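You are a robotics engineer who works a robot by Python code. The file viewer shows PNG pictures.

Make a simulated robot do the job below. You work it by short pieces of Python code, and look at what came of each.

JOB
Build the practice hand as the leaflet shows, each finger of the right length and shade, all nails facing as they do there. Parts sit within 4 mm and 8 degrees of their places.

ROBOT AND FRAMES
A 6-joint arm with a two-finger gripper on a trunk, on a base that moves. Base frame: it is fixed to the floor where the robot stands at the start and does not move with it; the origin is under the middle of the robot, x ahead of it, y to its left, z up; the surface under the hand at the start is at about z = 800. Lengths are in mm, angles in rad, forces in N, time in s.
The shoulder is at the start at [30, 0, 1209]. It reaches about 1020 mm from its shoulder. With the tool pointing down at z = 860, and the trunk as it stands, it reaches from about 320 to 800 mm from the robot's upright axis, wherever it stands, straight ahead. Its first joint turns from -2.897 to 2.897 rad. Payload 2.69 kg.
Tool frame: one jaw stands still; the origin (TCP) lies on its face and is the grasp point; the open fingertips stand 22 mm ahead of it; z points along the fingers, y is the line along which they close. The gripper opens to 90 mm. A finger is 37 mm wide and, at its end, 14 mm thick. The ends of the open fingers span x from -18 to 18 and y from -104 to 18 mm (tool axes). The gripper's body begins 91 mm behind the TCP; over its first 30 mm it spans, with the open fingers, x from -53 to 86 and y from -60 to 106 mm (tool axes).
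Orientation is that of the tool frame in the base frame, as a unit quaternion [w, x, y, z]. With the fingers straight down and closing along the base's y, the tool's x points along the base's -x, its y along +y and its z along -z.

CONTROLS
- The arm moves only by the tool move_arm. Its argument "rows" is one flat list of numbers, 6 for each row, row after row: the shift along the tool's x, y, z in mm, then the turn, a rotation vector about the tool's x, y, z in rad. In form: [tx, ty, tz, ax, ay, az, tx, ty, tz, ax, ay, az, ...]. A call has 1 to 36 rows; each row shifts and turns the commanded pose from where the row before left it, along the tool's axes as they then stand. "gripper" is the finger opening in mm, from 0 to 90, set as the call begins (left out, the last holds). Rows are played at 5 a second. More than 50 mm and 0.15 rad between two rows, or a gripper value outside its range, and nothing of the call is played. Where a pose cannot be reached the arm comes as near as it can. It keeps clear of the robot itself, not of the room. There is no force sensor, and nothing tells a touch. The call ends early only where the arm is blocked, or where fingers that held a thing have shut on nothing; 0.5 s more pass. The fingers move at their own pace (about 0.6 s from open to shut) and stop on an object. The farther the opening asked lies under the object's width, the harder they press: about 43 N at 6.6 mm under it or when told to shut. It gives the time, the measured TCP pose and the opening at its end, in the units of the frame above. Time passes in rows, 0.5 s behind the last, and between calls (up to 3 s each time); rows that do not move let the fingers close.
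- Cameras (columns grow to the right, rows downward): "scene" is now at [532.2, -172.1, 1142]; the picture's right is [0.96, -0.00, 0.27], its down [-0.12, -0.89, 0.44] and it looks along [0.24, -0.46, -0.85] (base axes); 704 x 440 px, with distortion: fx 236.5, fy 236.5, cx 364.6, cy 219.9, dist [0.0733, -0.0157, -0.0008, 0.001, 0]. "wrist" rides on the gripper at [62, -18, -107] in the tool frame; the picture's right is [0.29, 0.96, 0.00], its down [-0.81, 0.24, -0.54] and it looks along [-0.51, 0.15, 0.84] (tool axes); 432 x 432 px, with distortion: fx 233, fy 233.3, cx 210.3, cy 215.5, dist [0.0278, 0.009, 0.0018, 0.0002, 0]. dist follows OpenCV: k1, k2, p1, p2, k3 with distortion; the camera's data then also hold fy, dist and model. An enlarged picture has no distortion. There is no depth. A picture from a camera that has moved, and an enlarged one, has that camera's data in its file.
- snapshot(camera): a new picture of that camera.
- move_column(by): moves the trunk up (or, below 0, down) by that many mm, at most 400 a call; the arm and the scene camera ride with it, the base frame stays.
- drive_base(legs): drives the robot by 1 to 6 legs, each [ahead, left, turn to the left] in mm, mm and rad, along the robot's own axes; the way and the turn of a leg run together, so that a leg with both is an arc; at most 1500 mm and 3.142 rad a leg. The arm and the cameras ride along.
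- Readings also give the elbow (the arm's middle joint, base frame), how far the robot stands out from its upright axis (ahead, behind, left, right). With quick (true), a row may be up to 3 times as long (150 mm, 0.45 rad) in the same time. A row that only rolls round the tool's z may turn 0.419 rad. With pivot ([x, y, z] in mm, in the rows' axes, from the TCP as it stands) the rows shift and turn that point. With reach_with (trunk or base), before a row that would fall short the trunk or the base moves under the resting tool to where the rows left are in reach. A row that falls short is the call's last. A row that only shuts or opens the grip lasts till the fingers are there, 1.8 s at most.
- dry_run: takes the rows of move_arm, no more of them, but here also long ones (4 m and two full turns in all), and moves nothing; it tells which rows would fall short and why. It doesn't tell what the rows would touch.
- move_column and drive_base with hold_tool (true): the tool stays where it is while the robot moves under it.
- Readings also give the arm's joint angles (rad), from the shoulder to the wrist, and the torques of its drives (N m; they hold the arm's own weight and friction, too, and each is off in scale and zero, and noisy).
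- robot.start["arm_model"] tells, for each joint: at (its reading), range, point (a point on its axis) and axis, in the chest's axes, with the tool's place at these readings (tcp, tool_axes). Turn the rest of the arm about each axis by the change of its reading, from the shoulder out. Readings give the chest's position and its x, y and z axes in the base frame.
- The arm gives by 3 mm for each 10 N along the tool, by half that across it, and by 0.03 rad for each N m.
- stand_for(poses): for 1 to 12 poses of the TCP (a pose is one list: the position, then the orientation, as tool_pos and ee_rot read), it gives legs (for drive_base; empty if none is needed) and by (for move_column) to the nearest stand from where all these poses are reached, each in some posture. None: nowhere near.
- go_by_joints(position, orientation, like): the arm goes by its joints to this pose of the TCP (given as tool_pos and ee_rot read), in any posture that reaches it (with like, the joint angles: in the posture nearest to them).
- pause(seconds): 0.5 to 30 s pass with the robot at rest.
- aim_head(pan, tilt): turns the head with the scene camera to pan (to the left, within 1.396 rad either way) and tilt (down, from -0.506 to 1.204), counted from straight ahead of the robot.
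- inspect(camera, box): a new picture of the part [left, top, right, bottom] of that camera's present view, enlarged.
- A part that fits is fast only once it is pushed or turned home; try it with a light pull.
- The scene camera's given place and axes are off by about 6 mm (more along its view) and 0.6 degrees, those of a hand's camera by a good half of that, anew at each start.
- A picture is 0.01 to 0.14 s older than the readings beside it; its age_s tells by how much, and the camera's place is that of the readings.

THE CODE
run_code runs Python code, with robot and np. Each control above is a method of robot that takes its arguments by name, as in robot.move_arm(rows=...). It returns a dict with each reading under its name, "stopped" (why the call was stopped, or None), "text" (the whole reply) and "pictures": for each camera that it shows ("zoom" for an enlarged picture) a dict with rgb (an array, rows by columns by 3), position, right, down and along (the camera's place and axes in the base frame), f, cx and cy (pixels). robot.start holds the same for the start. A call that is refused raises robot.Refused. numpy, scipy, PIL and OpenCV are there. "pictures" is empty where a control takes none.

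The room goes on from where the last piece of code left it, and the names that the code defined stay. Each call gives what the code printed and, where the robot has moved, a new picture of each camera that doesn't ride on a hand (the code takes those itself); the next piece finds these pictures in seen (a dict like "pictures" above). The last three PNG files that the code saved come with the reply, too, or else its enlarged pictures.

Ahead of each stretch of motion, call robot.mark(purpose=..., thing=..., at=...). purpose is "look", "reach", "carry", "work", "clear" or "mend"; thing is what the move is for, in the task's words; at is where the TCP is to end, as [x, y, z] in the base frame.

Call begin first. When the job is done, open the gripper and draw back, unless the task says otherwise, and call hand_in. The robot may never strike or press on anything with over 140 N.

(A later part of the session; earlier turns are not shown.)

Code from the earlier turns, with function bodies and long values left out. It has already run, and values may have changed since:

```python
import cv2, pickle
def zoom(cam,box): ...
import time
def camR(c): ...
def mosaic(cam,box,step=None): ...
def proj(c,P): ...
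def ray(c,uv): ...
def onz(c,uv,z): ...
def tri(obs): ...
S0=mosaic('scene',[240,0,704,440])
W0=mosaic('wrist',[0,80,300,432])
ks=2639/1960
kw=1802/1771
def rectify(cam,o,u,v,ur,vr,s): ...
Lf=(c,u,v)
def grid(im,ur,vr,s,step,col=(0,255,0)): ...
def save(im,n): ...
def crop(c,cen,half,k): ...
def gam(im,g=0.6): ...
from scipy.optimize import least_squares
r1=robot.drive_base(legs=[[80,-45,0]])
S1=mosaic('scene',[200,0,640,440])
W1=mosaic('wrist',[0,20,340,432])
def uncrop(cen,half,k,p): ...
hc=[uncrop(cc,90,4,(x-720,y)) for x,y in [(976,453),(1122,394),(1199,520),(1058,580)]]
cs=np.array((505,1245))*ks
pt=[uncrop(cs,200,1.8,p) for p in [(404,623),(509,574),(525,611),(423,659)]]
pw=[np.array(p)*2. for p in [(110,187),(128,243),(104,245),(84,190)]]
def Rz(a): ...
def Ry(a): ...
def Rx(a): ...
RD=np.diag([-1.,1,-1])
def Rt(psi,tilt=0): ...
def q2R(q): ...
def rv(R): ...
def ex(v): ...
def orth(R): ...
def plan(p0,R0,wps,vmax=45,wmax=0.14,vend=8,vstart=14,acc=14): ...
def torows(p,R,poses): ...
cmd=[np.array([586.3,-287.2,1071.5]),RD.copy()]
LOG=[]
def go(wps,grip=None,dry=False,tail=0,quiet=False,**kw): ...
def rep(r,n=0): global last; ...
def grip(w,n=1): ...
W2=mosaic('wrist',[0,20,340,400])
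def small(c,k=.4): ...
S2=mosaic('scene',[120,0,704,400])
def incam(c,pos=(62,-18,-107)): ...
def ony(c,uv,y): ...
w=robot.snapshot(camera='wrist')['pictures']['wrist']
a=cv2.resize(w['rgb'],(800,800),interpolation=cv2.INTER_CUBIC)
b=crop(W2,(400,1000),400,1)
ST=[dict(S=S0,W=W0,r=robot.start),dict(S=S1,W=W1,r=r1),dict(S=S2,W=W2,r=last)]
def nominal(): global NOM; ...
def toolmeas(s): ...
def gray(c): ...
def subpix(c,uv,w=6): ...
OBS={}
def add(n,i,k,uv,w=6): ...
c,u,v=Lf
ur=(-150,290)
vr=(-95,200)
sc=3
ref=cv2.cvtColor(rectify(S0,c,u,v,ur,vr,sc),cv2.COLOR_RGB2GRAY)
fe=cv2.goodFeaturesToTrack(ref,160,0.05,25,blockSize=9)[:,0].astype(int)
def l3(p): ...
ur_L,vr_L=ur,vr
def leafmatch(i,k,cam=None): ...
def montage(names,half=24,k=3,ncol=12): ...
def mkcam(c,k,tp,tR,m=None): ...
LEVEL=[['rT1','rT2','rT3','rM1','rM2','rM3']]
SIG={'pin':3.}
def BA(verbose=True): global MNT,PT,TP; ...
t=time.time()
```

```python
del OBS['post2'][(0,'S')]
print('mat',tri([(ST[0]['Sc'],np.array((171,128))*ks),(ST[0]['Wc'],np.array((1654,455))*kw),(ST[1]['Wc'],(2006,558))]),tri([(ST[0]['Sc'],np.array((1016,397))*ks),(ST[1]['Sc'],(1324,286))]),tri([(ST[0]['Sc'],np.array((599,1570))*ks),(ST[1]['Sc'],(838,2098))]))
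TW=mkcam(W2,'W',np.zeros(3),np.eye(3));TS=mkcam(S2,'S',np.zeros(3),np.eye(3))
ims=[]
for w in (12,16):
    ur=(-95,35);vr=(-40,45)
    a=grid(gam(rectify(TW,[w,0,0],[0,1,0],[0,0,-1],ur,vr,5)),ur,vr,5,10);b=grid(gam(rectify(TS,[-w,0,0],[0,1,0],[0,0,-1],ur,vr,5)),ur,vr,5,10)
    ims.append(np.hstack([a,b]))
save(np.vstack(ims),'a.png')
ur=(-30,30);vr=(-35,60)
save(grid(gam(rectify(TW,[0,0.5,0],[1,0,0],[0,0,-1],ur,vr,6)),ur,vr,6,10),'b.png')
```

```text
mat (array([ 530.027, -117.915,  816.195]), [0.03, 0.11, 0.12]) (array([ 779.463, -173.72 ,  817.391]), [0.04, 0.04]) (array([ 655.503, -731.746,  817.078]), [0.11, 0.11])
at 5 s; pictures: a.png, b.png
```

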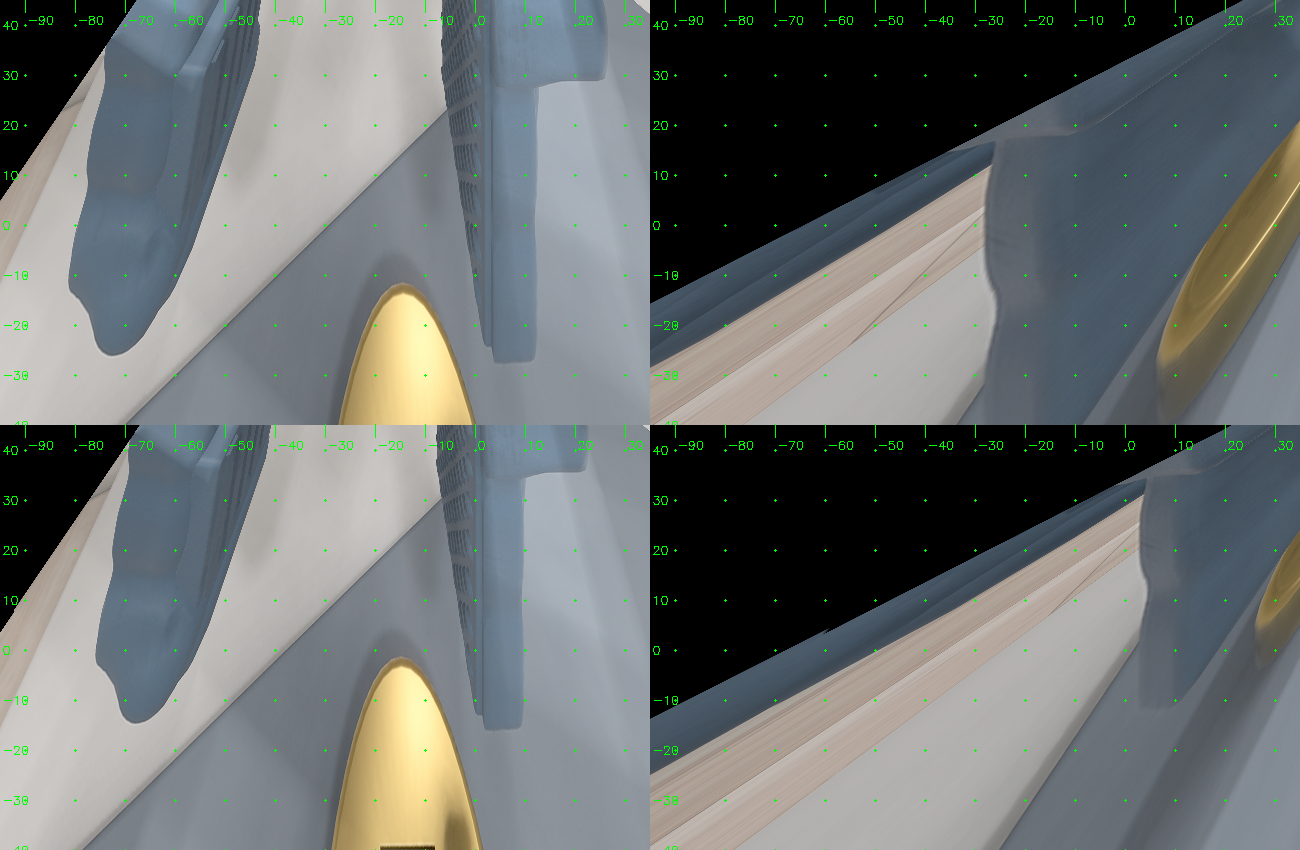

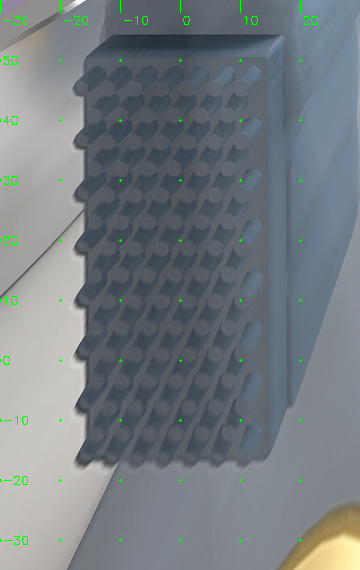

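```python
print(TP[2][0]-cmd[0],1e3*rv(TP[2][1]@cmd[1].T)); print(TP[0][0],1e3*rv(TP[0][1]@RD.T),TP[1][0],1e3*rv(TP[1][1]@RD.T))
C=np.mean([PT['cuff%d'%j] for j in range(4)],0);R=Rt(-77.55)
ur=(-35,35);vr=(-25,25)
save(np.hstack([grid(rectify(ST[2][k],C-[0,0,1],-R[:,0],R[:,1],ur,vr,9),ur,vr,9,5) for k in('Wc','Sc')]),'a.png')
```

```text
[-0.806  1.57   0.654] [-2.522  0.957 -0.606]
[ 506.689 -240.328 1071.871] [-0.229  1.805  0.12 ] [ 586.278 -286.589 1071.377] [1.298 3.736 0.157]
at 5 s; pictures: a.png
```

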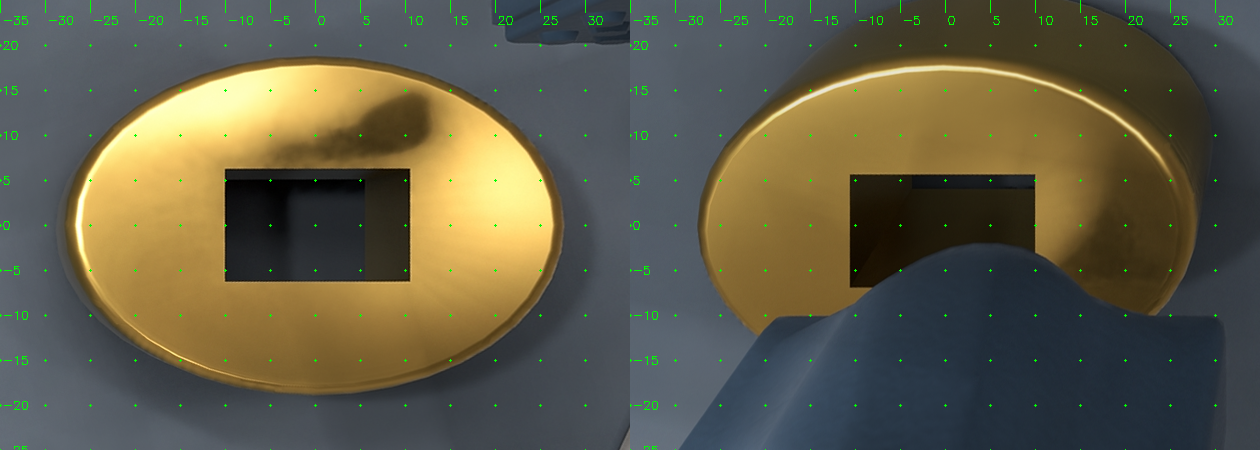

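```python
OFF=np.array([-0.5,1.2,0.4])
R=Rt(-77.55);p=C+R[:,1]*20.3;p[2]=841;p=p-OFF
robot.mark(purpose='reach',thing='cuff ring',at=p.tolist())
go([(p+[0,0,26],R,12),(p,R)],vmax=20,vend=6)
grip(31)
def station(boxW=None,boxS=None):
    s=dict(r=last,cmd=(cmd[0].copy(),cmd[1].copy()))
    s['W']=mosaic('wrist',boxW or [100,70,290,260]);s['S']=mosaic('scene',boxS or [200,200,316,272])
    tp=toolmeas(s);s['tp']=tp
    for k in 'SW':
        s[k+'c']=mkcam(s[k],k,*tp);s[k+'t']=mkcam(s[k],k,np.zeros(3),np.eye(3))
    print('meas-cmd (base)',(tp[0]-cmd[0]).round(2),(1e3*rv(tp[1]@cmd[1].T)).round(1))
    return s
s3=station([60,70,290,290])
save(small(s3['W'],.6),'a.png')
```

```text
rows 5 t 6.5 stopped None pos [515.0, -645.6, 849.7] w 56.1 | tcp-cmd(tool) [ 2.1 -0.5 -9.1] rot mrad [-1. -4. -4.] | cam in cmd [  61.7  -20.4 -115. ] [-1.2 -2.3 -4. ]
rows 0 t 7.2 stopped None pos [515.1, -645.9, 849.5] w 30.8 | tcp-cmd(tool) [ 1.8 -0.5 -8.9] rot mrad [-3. -3.  5.] | cam in cmd [  62.8  -19.9 -114.4] [-3.9 -2.5  7.4]
meas-cmd (base) [-0.84  0.78  8.28] [-1.6 -3.7 -5.3]
at 7 s; pictures: scene, a.png
```

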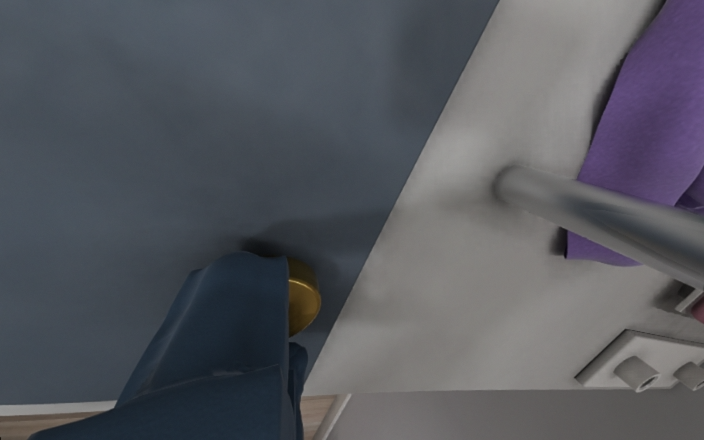

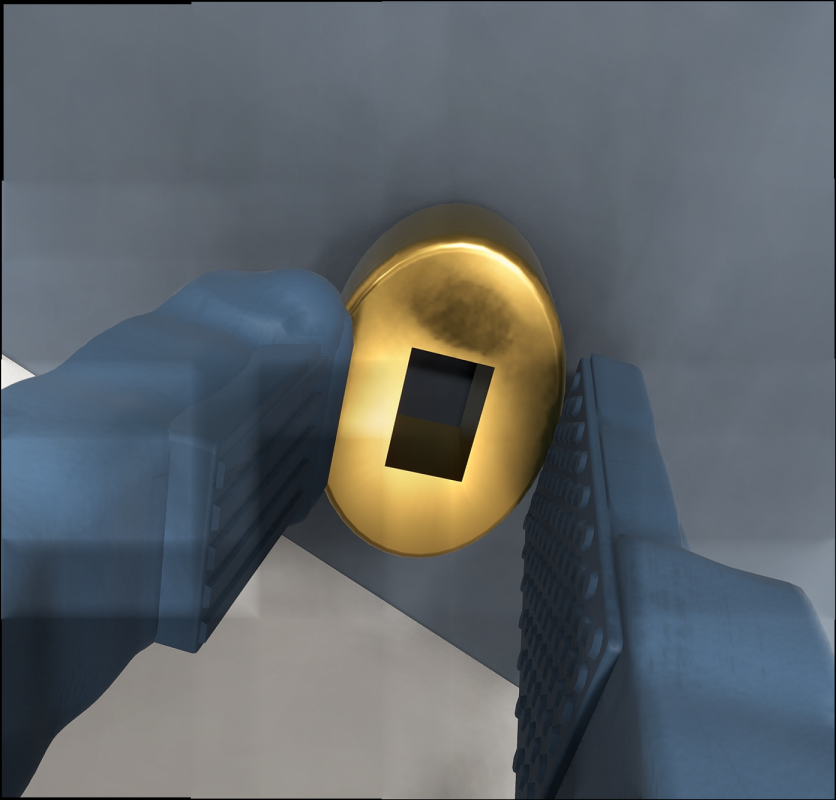

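```python
for l in LOG: print(l['r']['joint torques'],l['r']['joint angles'],l['r']['chest position'])
print(last['text'])
ST.append(s3)
for j,p_ in enumerate([(412,348),(495,368),(462,482),(385,465)]): add('cuff%d'%j,3,'W',np.array(p_)/.6)
uv=np.array([OBS['cuff%d'%j].pop((3,'W')) for j in range(4)])
M=np.array([[10.2,-6.22,0],[10.2,6.22,0],[-10.2,6.22,0],[-10.2,-6.22,0]])
for free in (0,1):
    sol=least_squares(lambda x:np.r_[(proj(s3['Wt'],x[:3]+M@ex(x[3:]).T)-uv).ravel(),x[3:5]*(1 if free else 1e4)],[0,-19,10,0,0,0]);print(sol.x,sol.fun)
ST.pop()
Sx=mosaic('scene',[170,200,400,440])
save(gam(small(Sx,.6)),'a.png')
```

```text
[-0.09, -38.51, -0.6, -8.43, 0.15, -0.02, -0.01] [0.995, 1.241, 0.0, 0.888, 0.0, 1.007, 0.354] [82.4, -50.6, 1207.8]
[1.7, -27.17, 0.01, -4.62, -0.27, -0.96, -0.03] [0.977, 1.283, 0.0, 0.942, 0.002, 0.909, 0.372] [80.5, -47.1, 1208.0]
[1.62, -24.84, -0.37, -3.9, -0.33, -0.89, 0.02] [0.977, 1.285, 0.0, 0.939, 0.003, 0.911, 0.377] [80.4, -47.1, 1207.9]
time: 7.2
tool_pos: [515.1, -645.9, 849.5]
ee_rot: [0.002, 0.628, 0.778, 0.0]
width: 30.8
joint angles: [0.977, 1.285, 0.0, 0.939, 0.003, 0.911, 0.377]
joint torques: [1.62, -24.84, -0.37, -3.9, -0.33, -0.89, 0.02]
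elbow: [332.9, -379.4, 1286.8]
joints allow a turn about the tool's z of: [2.618, -3.316]
trunk travel left (down, up): [-277.0, 263.0]
robot x, y, heading: [79.3, -44.6, -0.002]
stands out: [555.0, 270.0, 270.0, 661.0]
chest position: [80.4, -47.1, 1207.9]
chest axes: [[1.0, 0.0001, -0.0014], [-0.0001, 1.0, 0.0013], [0.0014, -0.0013, 1.0]]
head pan, tilt: [-0.276, 0.48]
[  0.324 -18.063  12.446   0.     -0.     -0.007] [-0.842 -2.063 -1.689  1.781  1.027  3.093  1.704 -2.716  0.029 -0.003]
[  0.51  -18.046  12.067   0.107   0.003   0.004] [ 0.11   0.161 -0.097 -0.137  0.167  0.122 -0.18  -0.149  0.107  0.003]
at 7 s; pictures: a.png
```

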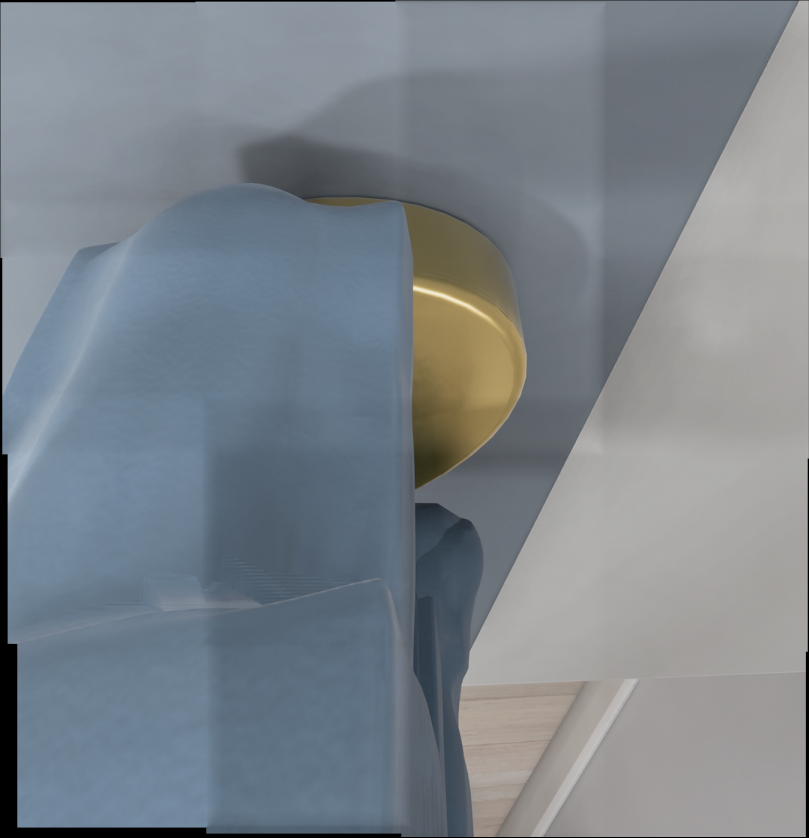

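```python
def mirror(c):
    o=dict(c);m=np.array([-1,1,1.])
    for k in('position','right','down','along'):o[k]=c[k]*m
    return o
Wt=s3['Wt'];St=mkcam(Sx,'S',np.zeros(3),np.eye(3));A=lambda *p:np.array(p,float)
print('tip',tri([(Wt,A(305,269)/.6),(mirror(St),A(432,503)/.6)]))
print('bump2',tri([(Wt,A(213,271)/.6),(mirror(St),A(471,521)/.6)]))
print('pad rear 31',tri([(Wt,A(214,445)/.6),(mirror(Wt),A(199,651)/.6)]))
print('nose 31',tri([(Wt,A(353,320)/.6),(mirror(Wt),A(325,490)/.6)]))
print('pad rear 56',tri([(TW,A(445,965)),(mirror(TW),A(450,1320))]))
print('nose 56',tri([(TW,A(623,775)),(mirror(TW),A(608,1025))]))
print('fixed tip corner',tri([(St,A(80,249)/.6),(mirror(St),A(403,203)/.6)]))
print('fixed tip corner2',tri([(Wt,A(641,366)/.6),(mirror(St),A(403,203)/.6)]))
def onx(c,uv,x):
    d=ray(c,uv);return c['position']+d*(x-c['position'][0])/d[0]
for p_ in [(200,192),(245,183),(280,191)]:print('bump',onx(St,A(*p_)/.6,0))
ims=[]
for w in (10,13):
    ur=(-75,25);vr=(-45,45)
    a=grid(gam(rectify(Wt,[w,0,0],[0,1,0],[0,0,-1],ur,vr,5)),ur,vr,5,10);b=grid(gam(rectify(St,[-w,0,0],[0,1,0],[0,0,-1],ur,vr,5)),ur,vr,5,10)
    ims.append(np.hstack([a,b]))
save(np.vstack(ims),'a.png')
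```

```text
tip (array([ 14.347, -41.732,  14.679]), [1.94, 1.94])
bump2 (array([ 14.538, -53.213,  16.379]), [2.77, 2.77])
pad rear 31 (array([ 13.518, -37.935, -33.198]), [0.34, 0.34])
nose 31 (array([ 13.971, -32.261,   7.03 ]), [0.26, 0.26])
pad rear 56 (array([ 13.348, -52.994, -32.497]), [0.09, 0.09])
nose 56 (array([ 11.544, -57.082,   5.572]), [0.03, 0.03])
fixed tip corner (array([15.855,  9.352, 13.034]), [0.18, 0.18])
fixed tip corner2 (array([16.316,  9.031, 13.522]), [0.54, 0.54])
bump [ 0.    20.948  2.359]
bump [ 0.    12.899 15.848]
bump [ 0.     2.943 28.899]
at 7 s; pictures: a.png
```

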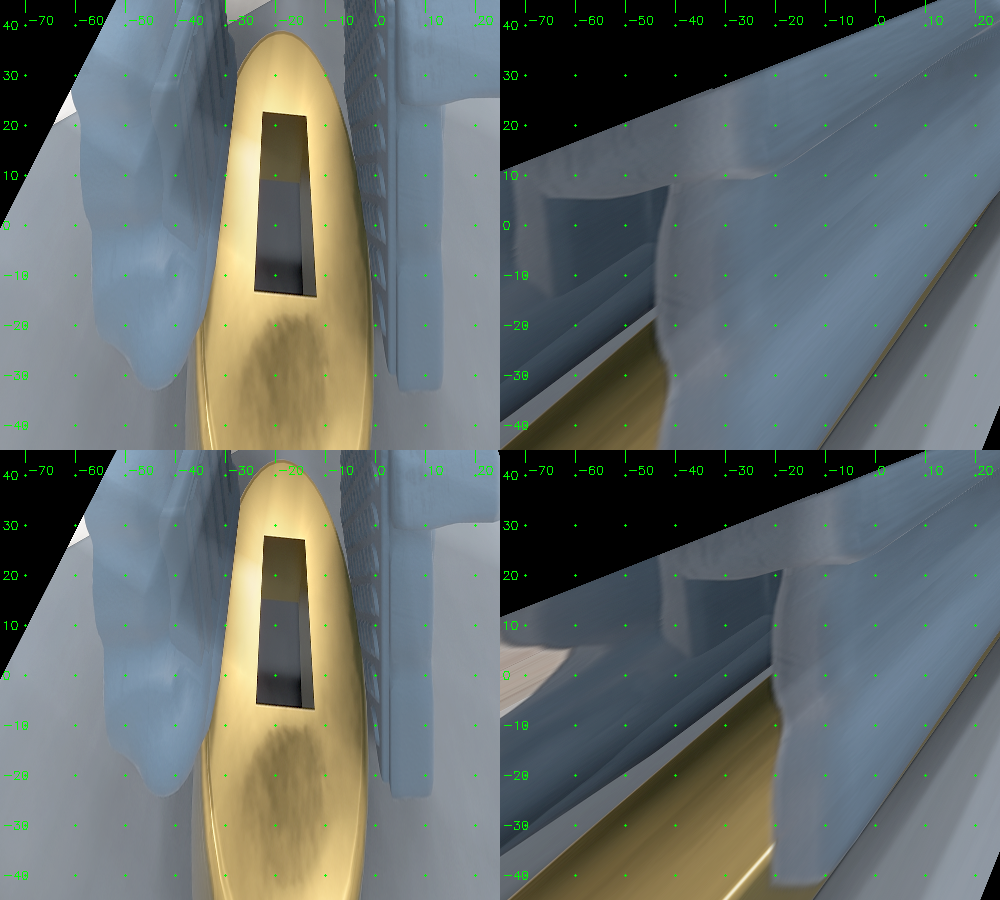

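```python
p2=cmd[0]+R[:,1]*3;p2[2]=856
robot.mark(purpose='mend',thing='cuff ring',at=p2.tolist())
go([(np.r_[cmd[0][:2],854],R,2),(p2,R)],grip=50,vmax=6,vstart=4,vend=5)
s4=station([60,70,290,290],[170,200,400,400])
save(np.hstack([small(s4['W'],.5)[:600],small(s4['S'],.55)[:600]]),'a.png')
```

```text
rows 4 t 8.4 stopped None pos [516.5, -645.7, 857.2] w 50.0 | tcp-cmd(tool) [ 1.7 -2.  -1.2] rot mrad [ 9. -2. -5.] | cam in cmd [  63.4  -20.5 -108.3] [ 7.3 -2.6 -2.4]
meas-cmd (base) [-2.12  1.12  1.04] [-3.1  7.   4.1]
at 8 s; pictures: scene, a.png
```

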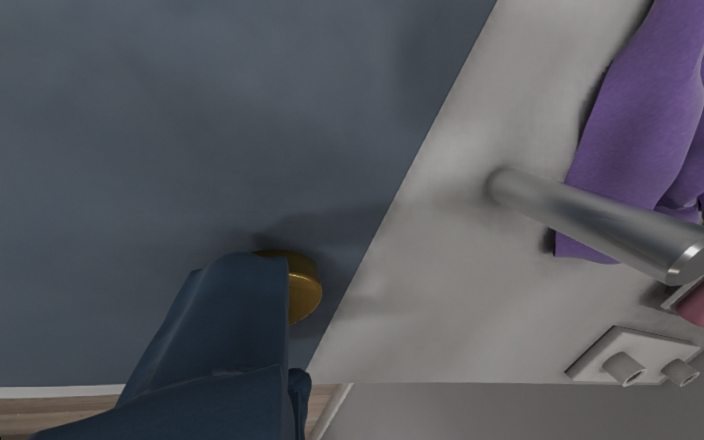

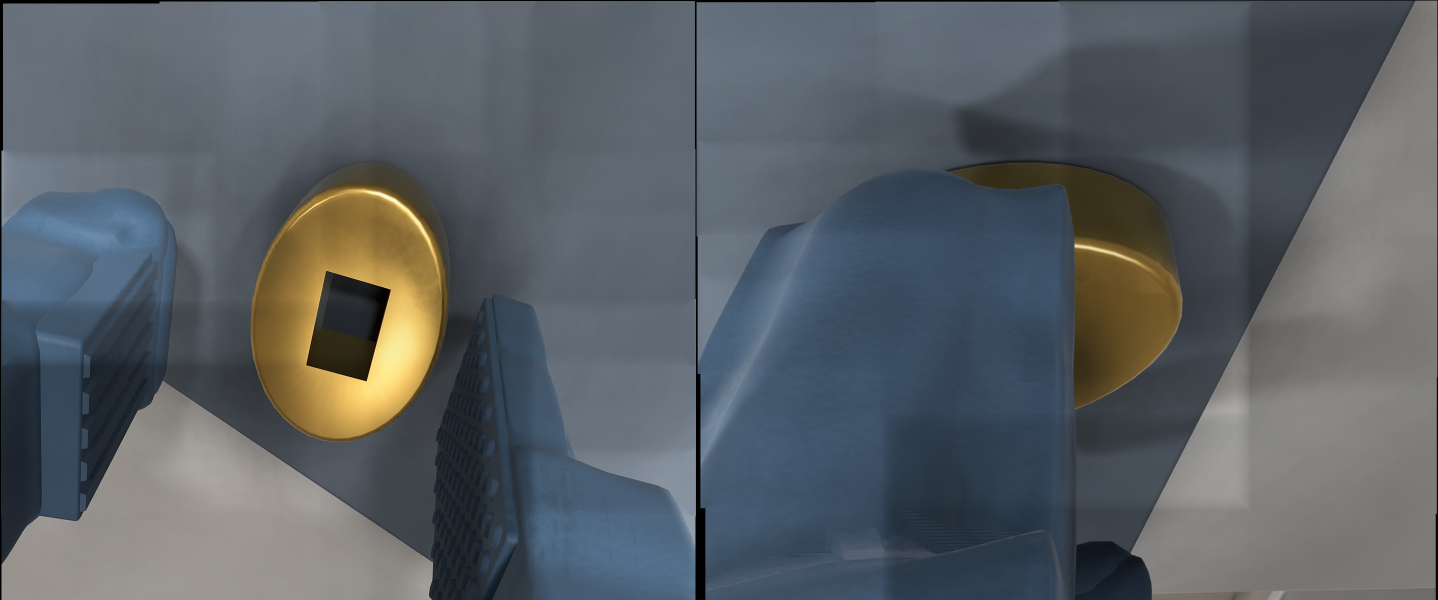

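```python
def cuffpose(s,pts,k):
    uv=np.array([subpix(s['W'],np.array(p_)/k) for p_ in pts])
    sol=least_squares(lambda x:(proj(s['Wt'],x[:3]+M@ex(x[3:]).T)-uv).ravel(),[0,-19,10,0,0,0]);print('tool',sol.x,np.abs(sol.fun).max(),'base',s['tp'][0]+s['tp'][1]@sol.x[:3]);return sol.x
x=cuffpose(s4,[(326,271),(391,290),(367,381),(306,365)],.5)
print(last['joint torques'],last['joint angles'])
```

```text
tool [ -0.865 -22.305  21.341  -0.016   0.007   0.002] 0.20149110021952765 base [ 495.038 -651.625  835.87 ]
[0.55, -37.75, -0.87, -8.45, 0.15, 0.06, -0.02] [0.972, 1.262, 0.0, 0.962, -0.007, 0.916, 0.382]
at 8 s; pictures: none, as the robot has not moved
```

```python
p=cmd[0].copy();p[2]=836.5
robot.mark(purpose='reach',thing='cuff ring',at=p.tolist())
r=go([(p,R)],vmax=10,vstart=8,vend=4);print(r['joint torques'])
if r['tool_pos'][2]<842:
    r=grip(30);print(r['joint torques'])
s5=station([60,70,290,290],[170,200,400,400])
save(np.hstack([small(s5['W'],.5)[:600],small(s5['S'],.55)[:600]]),'a.png')
```

```text
rows 3 t 9.5 stopped None pos [516.5, -646.6, 837.2] w 50.0 | tcp-cmd(tool) [ 0.8 -2.2 -0.7] rot mrad [ 9. -2. -5.] | cam in cmd [  64.   -21.  -107.6] [ 5.3 -2.3 -3.2]
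[0.46, -38.92, -0.81, -8.36, 0.1, -0.04, -0.03]
rows 0 t 10.5 stopped None pos [516.7, -646.5, 837.4] w 35.9 | tcp-cmd(tool) [ 0.9 -2.  -0.9] rot mrad [-2.  1. -4.] | cam in cmd [  62.4  -21.5 -107.9] [ 0.6  1.2 -2.6]
[0.13, -38.99, -0.35, -8.1, 0.04, -0.12, 0.12]
meas-cmd (base) [-2.17  0.45  0.94] [ 1.9 -0.1  3.8]
at 11 s; pictures: scene, a.png
```

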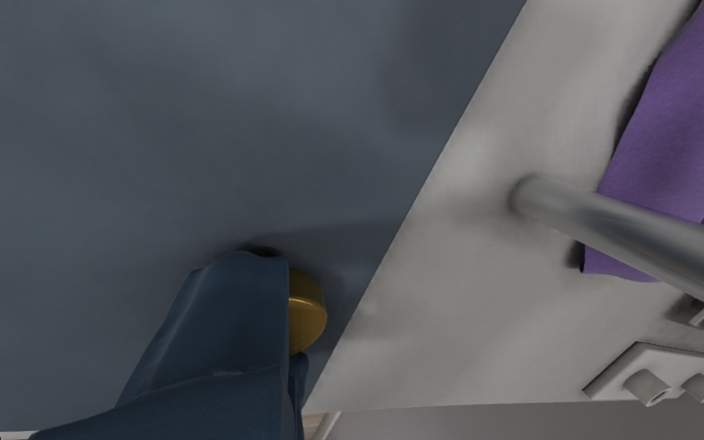

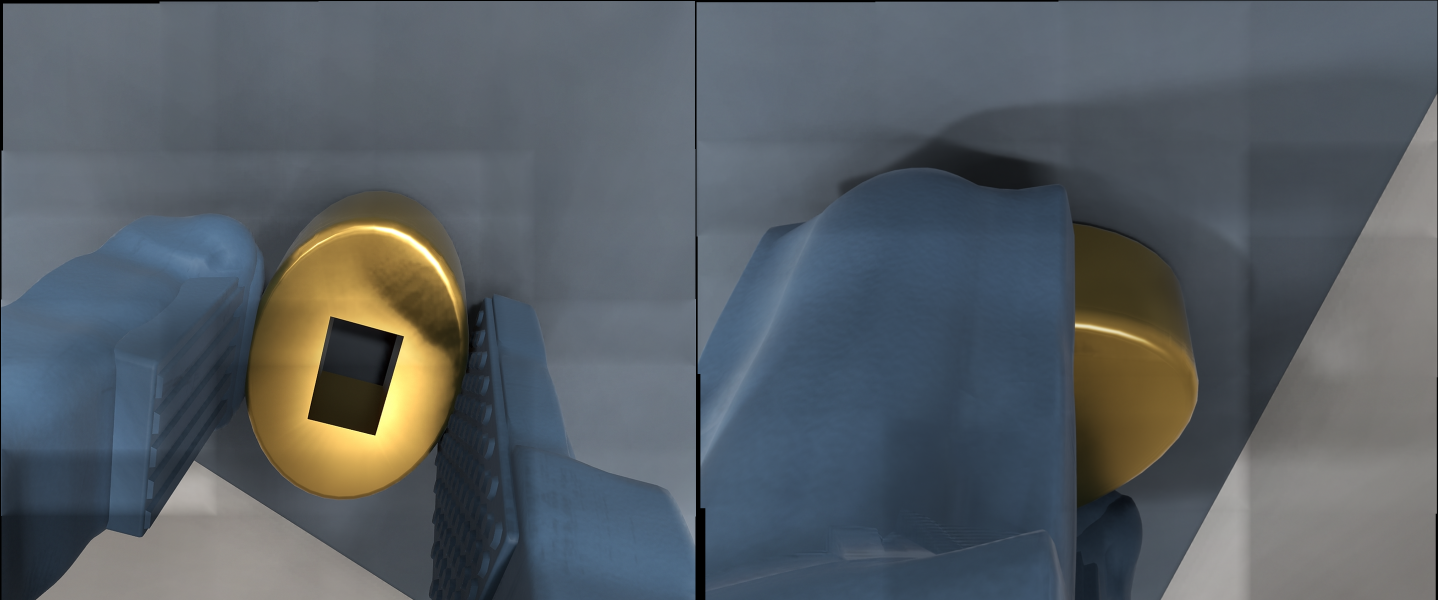

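```python
xc=cuffpose(s5,[(330,317),(404,336),(376,435),(307,418)],.5)
post=(PT['post1']+PT['post3'])/2;print(post)
R2=Rt(17.6)
p=post+[0,0,16]-R2@(xc[:3]+ex(xc[3:])@[0,0,18])-[-0.5,0.7,0.6];print(p)
wps=[(np.r_[cmd[0][:2]+[8,14],925],Rt(-62),60),(p+[0,0,10],R2,25),(p,R2)]
robot.mark(purpose='carry',thing='cuff ring onto the post of the stand',at=[float(p[0]),float(p[1]),850.])
go(wps)
s6=station([40,30,300,290],[130,100,440,400])
save(np.hstack([small(s6['W'],.45)[:700],small(s6['S'],.42)[:700]]),'a.png')
```

```text
tool [ -0.865 -18.626   2.166   0.011  -0.001   0.004] 0.2016023761514134 base [ 498.719 -651.407  835.258]
[ 608.002 -484.748  878.933]
[ 601.969 -467.775  914.499]
rows 15 t 14.0 stopped None pos [600.2, -467.2, 914.8] w 30.6 | tcp-cmd(tool) [ 1.5  1.1 -0.3] rot mrad [-3.  4.  4.] | cam in cmd [  63.4  -16.3 -108. ] [0.6 5.4 3.5]
meas-cmd (base) [-1.86  1.22  0.5 ] [-0.7  4.9 -3.5]
at 14 s; pictures: scene, a.png
```

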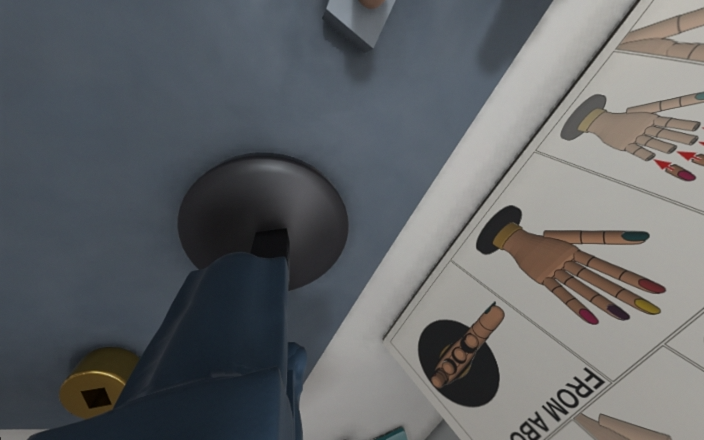

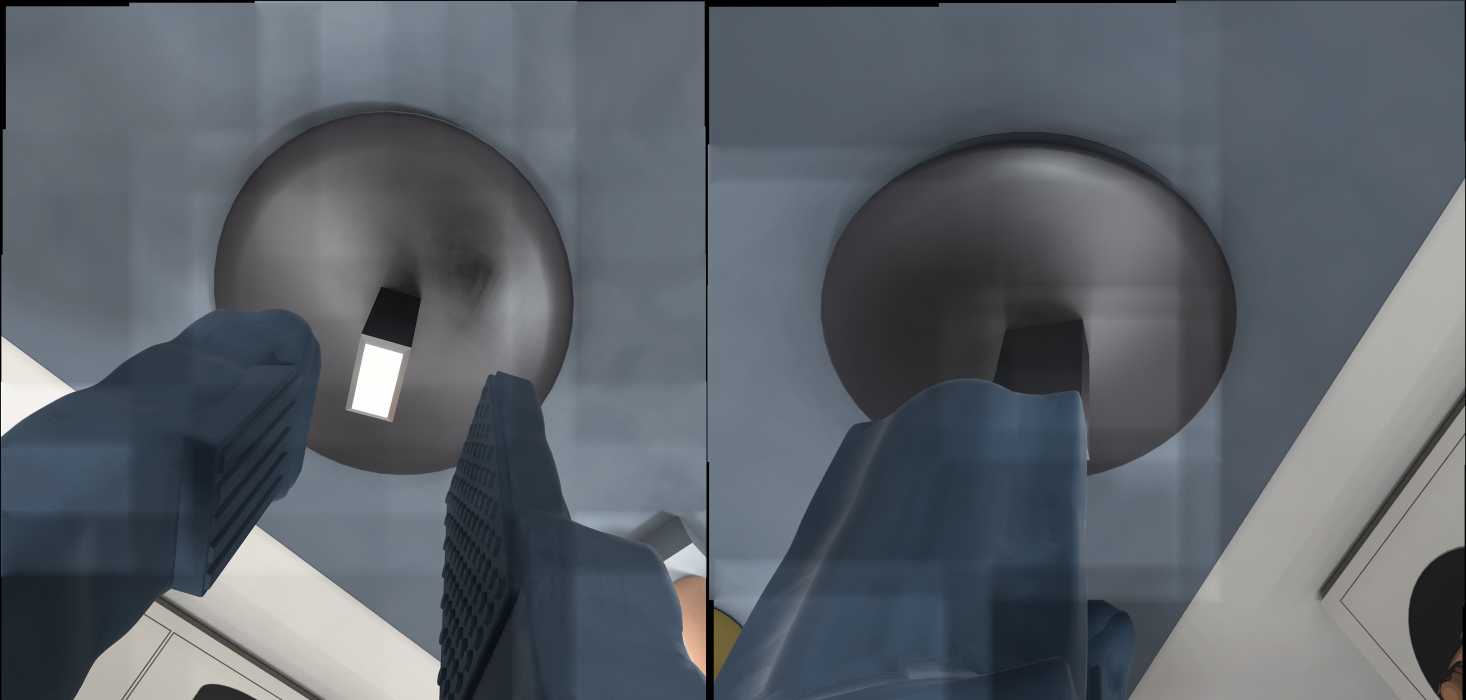

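```python
s6=station([0,30,432,432],[0,0,704,440])
save(small(s6['S'],.35),'a.png');save(small(s6['W'],.3),'b.png')
for j in range(4): print(proj(s6['Sc'],PT['cuff%d'%j]+[3,0,0])*.35)
```

```text
meas-cmd (base) [-1.86  1.22  0.5 ] [-0.7  4.9 -3.5]
[[100.762 822.053]]
[[145.703 813.22 ]]
[[167.81  843.796]]
[[125.463 852.855]]
at 14 s; pictures: a.png, b.png
```

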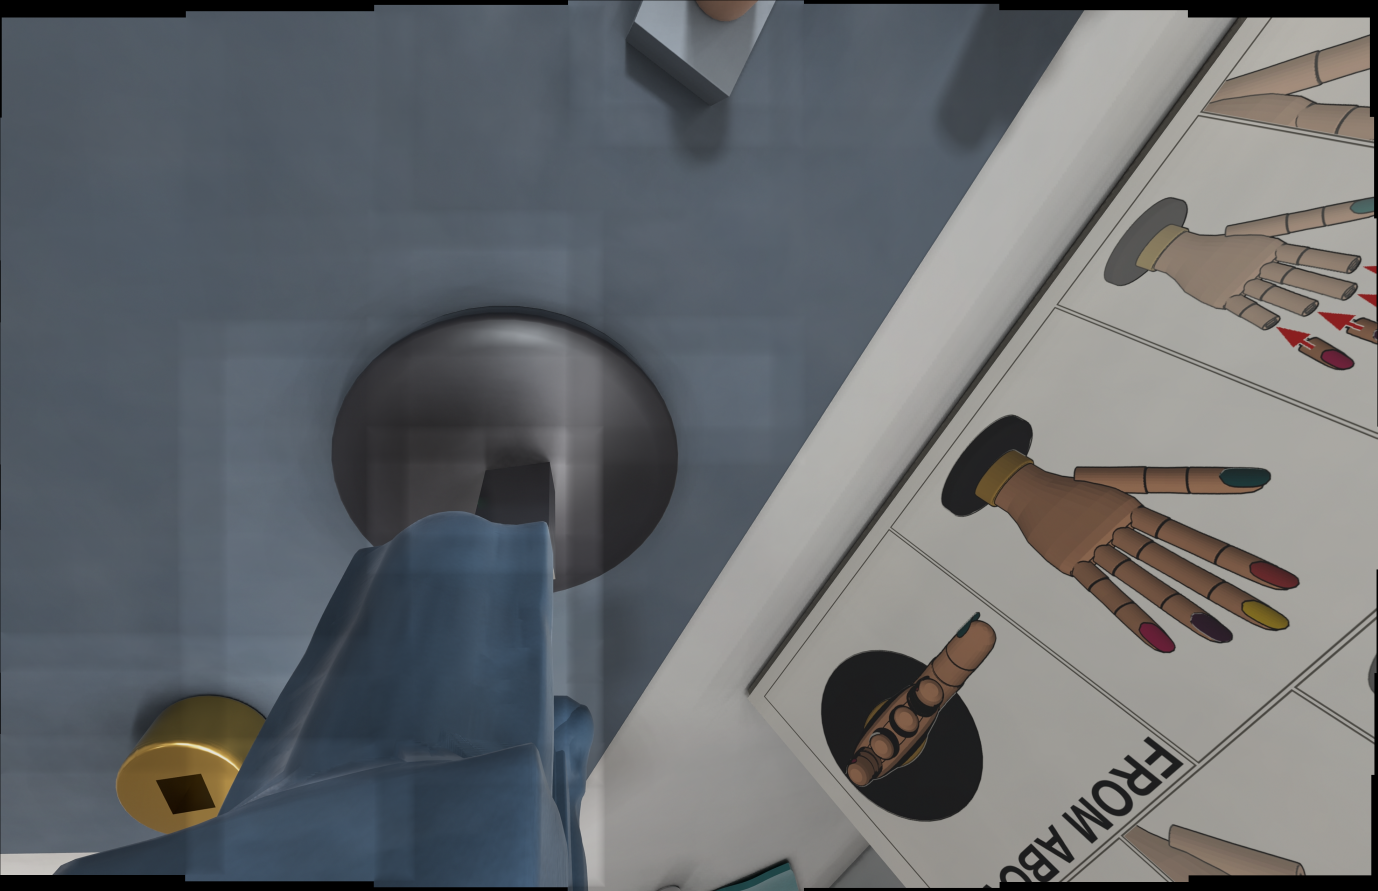

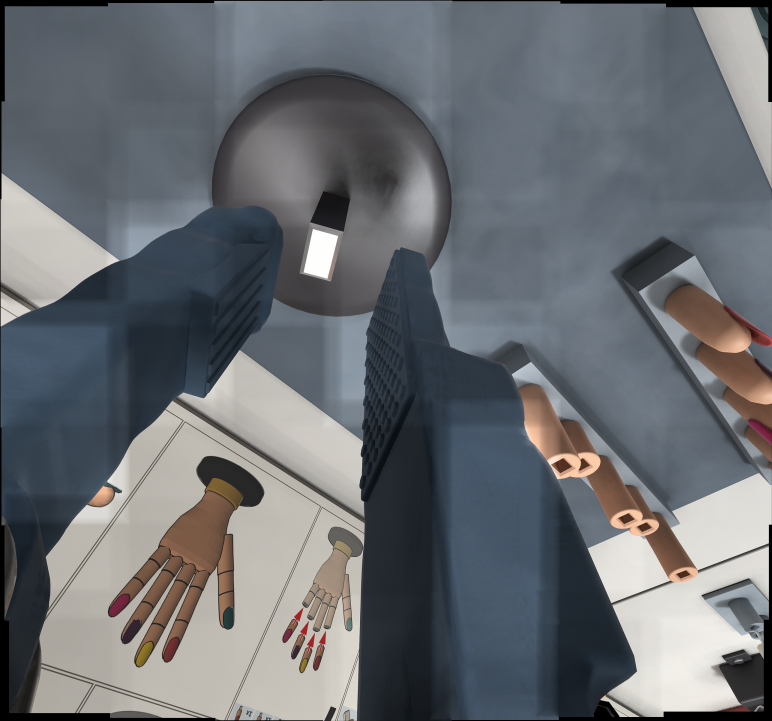

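```python
ST.append(s6);i=3
L=np.array([PT[n] for n in PT if n[0]=='L']);c_=L.mean(0);n_=np.linalg.svd(L-c_)[2][2];print('plane rms',((L-c_)@n_).std())
# homography from old rectified reference to calibrated plane
def leafmatch2(i,k):
    cam=ST[i][k+'c'];ref_=ST[0]['Sc'];L=np.array([PT[n] for n in PT if n[0]=='L']);c_=L.mean(0);n_=np.linalg.svd(L-c_)[2][2]
    u=np.cross([0,0,1],n_);u/=np.linalg.norm(u);v=np.cross(n_,u);cnt=0
    for n in PT:
        if n[0]!='L':continue
        d=ray(ref_,OBS[n][(0,'S')]);X=ref_['position']+d*((c_-ref_['position'])@n_)/(d@n_)
        q=proj(cam,X)[0];h,w=cam['rgb'].shape[:2]
        if (X-cam['position'])@cam['along']<0 or not(70<q[0]<w-70 and 70<q[1]<h-70):continue
        tp=cv2.cvtColor(rectify(ref_,X,u,v,(-5,5),(-5,5),4),7);im=cv2.cvtColor(rectify(cam,X,u,v,(-10,10),(-10,10),4),7)
        m=cv2.matchTemplate(im,tp,cv2.TM_CCOEFF_NORMED);_,mx,_,(a,b)=cv2.minMaxLoc(m)
        if mx<0.93 or min(a,b)<1 or max(a,b)>39:continue
        da=0.5*(m[b,a-1]-m[b,a+1])/(m[b,a-1]-2*mx+m[b,a+1]);db=0.5*(m[b-1,a]-m[b+1,a])/(m[b-1,a]-2*mx+m[b+1,a])
        add(n,i,k,proj(cam,X+u*(a+da-20)/4-v*(b+db-20)/4)[0],0);cnt+=1
    return cnt
print(leafmatch2(3,'S'),leafmatch2(3,'W'))
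for n,p_ in (('post0',(338,234)),('post1',(329,277)),('post2',(304,272)),('post3',(313,229))): add(n,3,'W',A(*p_)/.3,6)
add('rM1',3,'S',A(636,22)/.35);add('rM1',3,'W',A(528,360)/.3);add('rT1',3,'W',A(694,255)/.3);add('rT3',3,'W',A(638,290)/.3)
add('pf0',3,'S',A(486,470)/.35);add('pf0',3,'W',A(350,198)/.3);add('pf0',0,'S',uncrop(cs,200,1.8,(326,406)));add('pf0',1,'W',(356,362))
add('pf1',3,'S',A(549,461)/.35);add('pf1',0,'S',uncrop(cs,200,1.8,(434,357)));add('pf1',1,'W',(386,464))
for n in OBS:
    if n[0]=='L':SIG[n]=0.3
    elif n!='pin':SIG[n]=0.8
BA()
for n in PT:
    if n[0]!='L':print(n,PT[n].round(2))
H=np.array([onz(s6['Sc'],subpix(s6['S'],A(*p_)/.35),PT['cuff0'][2]) for p_ in [(156,780),(201,774),(216,807),(172,814)]])
print(H.mean(0),np.linalg.norm(H-np.roll(H,1,0),axis=1),np.degrees(np.arctan2(*(H[0]+H[1]-H[2]-H[3])[1::-1])),np.degrees(np.arctan2(*(H[2]+H[1]-H[0]-H[3])[1::-1])))
save(montage(['post0','post1','post2','post3','pf0','pf1'],30,2,10),'a.png')
```

```text
plane rms 0.2592387525598777
34 30
S [ 1.377 -1.581  0.071  0.729 -4.28  -4.854] [0.8   0.701 1.743 1.364 1.847 1.928]
W [-3.5    0.394 -0.029 -0.156  0.012 -0.099] [0.827 0.672 1.737 1.364 1.846 1.93 ]
[[-0.12  0.23 -0.39 -0.09 -0.   -0.21]
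 [ 0.21 -0.17  0.12  0.5  -0.8  -0.05]
 [-0.09 -0.11  0.12  0.13  0.22  0.32]
 [ 0.    0.04  0.15 -0.4   0.48  0.2 ]]
(0, 'S') 143 0.1 []
(0, 'W') 61 0.14 []
(1, 'S') 123 0.07 [('pin', 2.3)]
(1, 'W') 67 0.16 [('post1', 2.4), ('post2', 3.7)]
(3, 'W') 38 0.15 [('rM1', 10.5)]
(3, 'S') 37 0.09 []
(2, 'W') 4 0.25 []
(2, 'S') 4 0.21 []
cuff0 [ 487.3  -642.01  834.24]
cuff1 [ 499.54 -639.32  834.25]
cuff2 [ 503.95 -659.38  834.2 ]
cuff3 [ 491.74 -662.1   834.15]
post0 [ 598.9  -484.8   876.25]
post1 [ 614.84 -479.06  876.66]
post2 [ 618.87 -487.67  876.51]
post3 [ 601.93 -493.13  876.85]
rT1 [ 527.62 -335.29  832.89]
rT2 [ 571.08 -140.33  832.88]
rT3 [ 554.9  -341.43  832.91]
rM1 [ 615.42 -354.86  832.73]
rM2 [ 658.91 -159.88  832.88]
rM3 [ 686.19 -165.99  832.88]
pin [ 565.27 -794.03  887.74]
pf0 [ 597.24 -483.44  831.17]
pf1 [ 616.31 -477.57  830.52]
[ 513.956 -631.417  834.236] [20.471 12.559 20.462 12.552] 98.49332156633446 8.682077527673563
at 14 s; pictures: a.png
```

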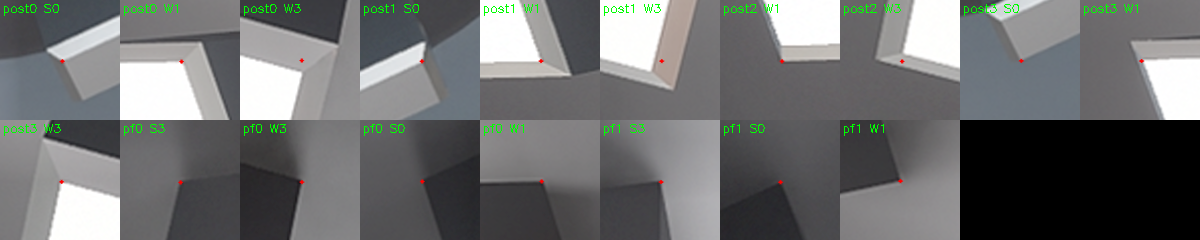

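```python
add('post0',3,'W',OBS['post0'][(3,'W')]+[0,5.5],3);add('post1',3,'W',OBS['post1'][(3,'W')]+[-5,5.5],3);add('post2',3,'W',OBS['post2'][(3,'W')]+[-4,-1],3)
add('post1',1,'W',OBS['post1'][(1,'W')],2);add('post2',1,'W',OBS['post2'][(1,'W')]+[-1,-7.5],3)
del OBS['rM1'][(3,'W')]
LEVEL.append(['post0','post1','post2','post3'])
BA()
for n in PT:
    if n[0]=='p':print(n,PT[n].round(2))
post=np.mean([PT['post%d'%j] for j in range(4)],0);d=PT['post1']+PT['post2']-PT['post0']-PT['post3'];print(post,np.degrees(np.arctan2(d[1],d[0])))
M=np.array([[10.3,-6.3,0],[10.3,6.3,0],[-10.3,6.3,0],[-10.3,-6.3,0]])
R=Rt(-81.4);p=np.array([514,-631.4,858])+R[:,1]*22.3-[-1,1.2,0.6]
robot.mark(purpose='mend',thing='cuff ring that slipped out',at=[float(p[0]),float(p[1]),832.])
go([(p+[0,0,55],R,35),(p,R)],grip=52)
s7=station([60,70,290,290],[170,200,400,400])
save(np.hstack([small(s7['W'],.5)[:600],small(s7['S'],.55)[:600]]),'a.png')
```

```text
S [ 1.102 -1.33   0.107  1.163 -3.712 -5.235] [0.798 0.7   1.743 1.359 1.836 1.925]
W [-3.832  0.625 -0.038  0.171  0.484 -0.58 ] [0.824 0.67  1.737 1.361 1.836 1.927]
[[-0.07  0.2  -0.34 -0.09  0.37 -0.2 ]
 [ 0.22 -0.15  0.12  0.48 -0.45 -0.  ]
 [-0.1  -0.12  0.15  0.11  0.21  0.3 ]
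 [-0.06  0.07  0.07 -0.29 -0.11  0.24]]
(0, 'S') 143 0.09 []
(0, 'W') 61 0.14 []
(1, 'S') 123 0.07 [('pin', 2.2)]
(1, 'W') 67 0.16 [('post2', 3.0)]
(3, 'W') 37 0.13 []
(3, 'S') 37 0.09 []
(2, 'W') 4 0.24 []
(2, 'S') 4 0.21 []
post0 [ 599.22 -484.2   877.  ]
post1 [ 615.48 -478.97  876.94]
post2 [ 618.76 -487.81  877.  ]
post3 [ 602.05 -492.84  876.99]
pin [ 565.66 -793.62  888.09]
pf0 [ 597.39 -483.16  831.23]
pf1 [ 616.42 -477.14  830.83]
[ 608.878 -485.956  876.981] 17.280339967267444
rows 17 t 18.0 stopped None pos [535.1, -627.3, 857.2] w 52.5 | tcp-cmd(tool) [ 2.2 -1.6  0.2] rot mrad [ 1. 10.  0.] | cam in cmd [  62.5  -20.3 -107.5] [4.9 6.  1.4]
meas-cmd (base) [-1.75  1.31 -0.12] [ 7.6  3.8 -0.3]
at 18 s; pictures: scene, a.png
```

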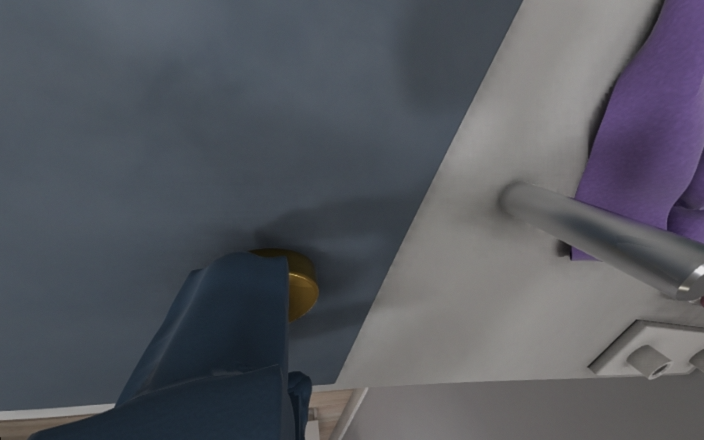

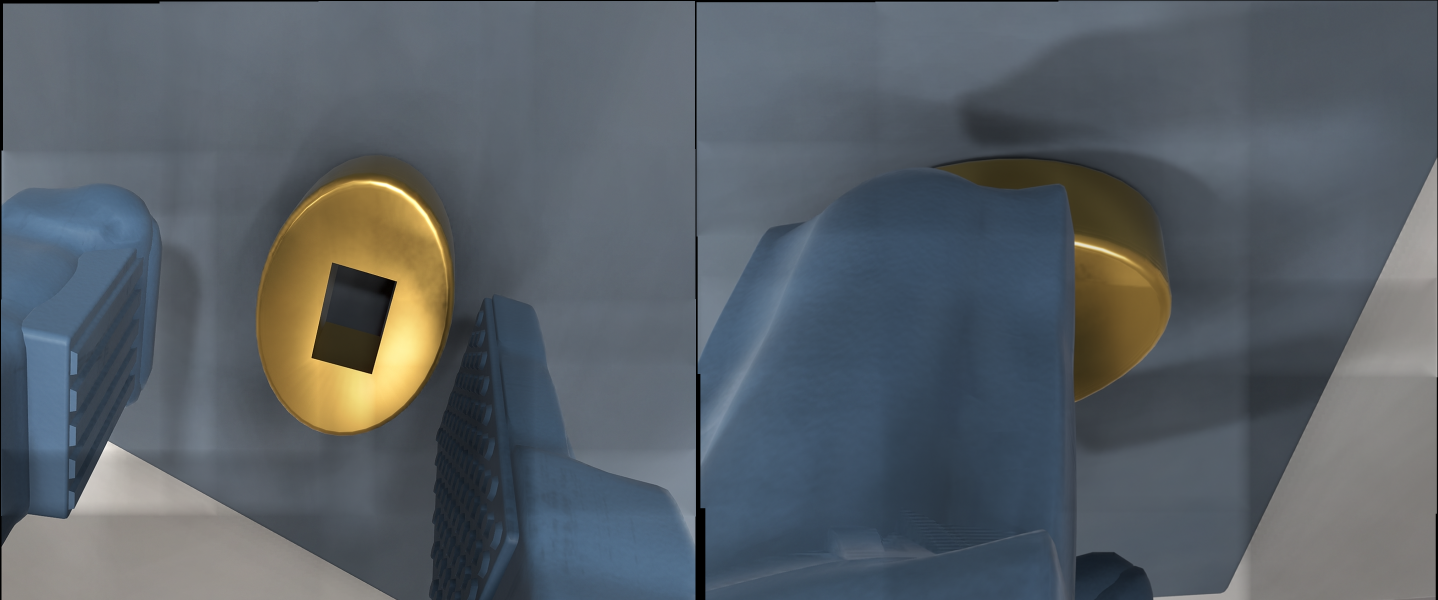

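```python
x=cuffpose(s7,[(332,263),(397,282),(372,374),(311,357)],.5);print(last['joint torques'])
p=cmd[0]+R@[0,x[1]+22.3,x[2]+18-15.0]
robot.mark(purpose='reach',thing='cuff ring',at=p.tolist())
r=go([(p,R)],vmax=12,vstart=10,vend=3);print(r['joint torques'])
```

```text
tool [  0.097 -21.489  23.51   -0.01   -0.01    0.004] 0.20529111420432855 base [ 513.948 -630.892  833.827]
[-0.27, -38.93, -0.63, -7.44, 0.15, -0.13, 0.03]
rows 4 t 19.2 stopped None pos [536.5, -626.9, 830.2] w 52.5 | tcp-cmd(tool) [ 2.4 -1.   0.7] rot mrad [ 1. 10.  0.] | cam in cmd [  62.8  -19.9 -107.2] [ 1.8  5.3 -0. ]
[-0.01, -38.59, -0.72, -7.92, 0.12, -0.06, 0.05]
at 19 s; pictures: scene
```

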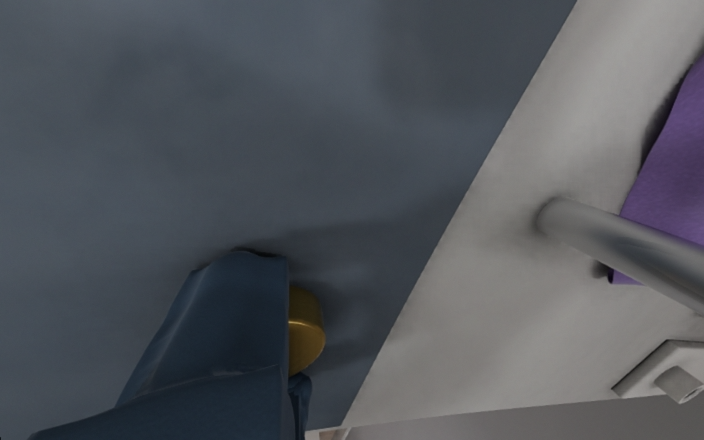

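```python
r=grip(28);print(r['joint torques'])
s8=station([60,70,290,290],[170,200,400,400])
save(gam(np.hstack([small(s8['W'],.6)[150:750],small(s8['S'],.55)[:600]]),.7),'a.png')
```

```text
rows 0 t 19.7 stopped None pos [536.5, -626.9, 830.4] w 36.0 | tcp-cmd(tool) [ 2.4 -1.   0.5] rot mrad [ 2. -1.  0.] | cam in cmd [  63.3  -20.3 -107.1] [ 3.7 -0.5  0.5]
[0.27, -38.35, -0.25, -8.02, 0.04, 0.03, -0.01]
meas-cmd (base) [-1.61  1.41 -0.11] [-0.8  2.6  0.2]
at 20 s; pictures: scene, a.png
```

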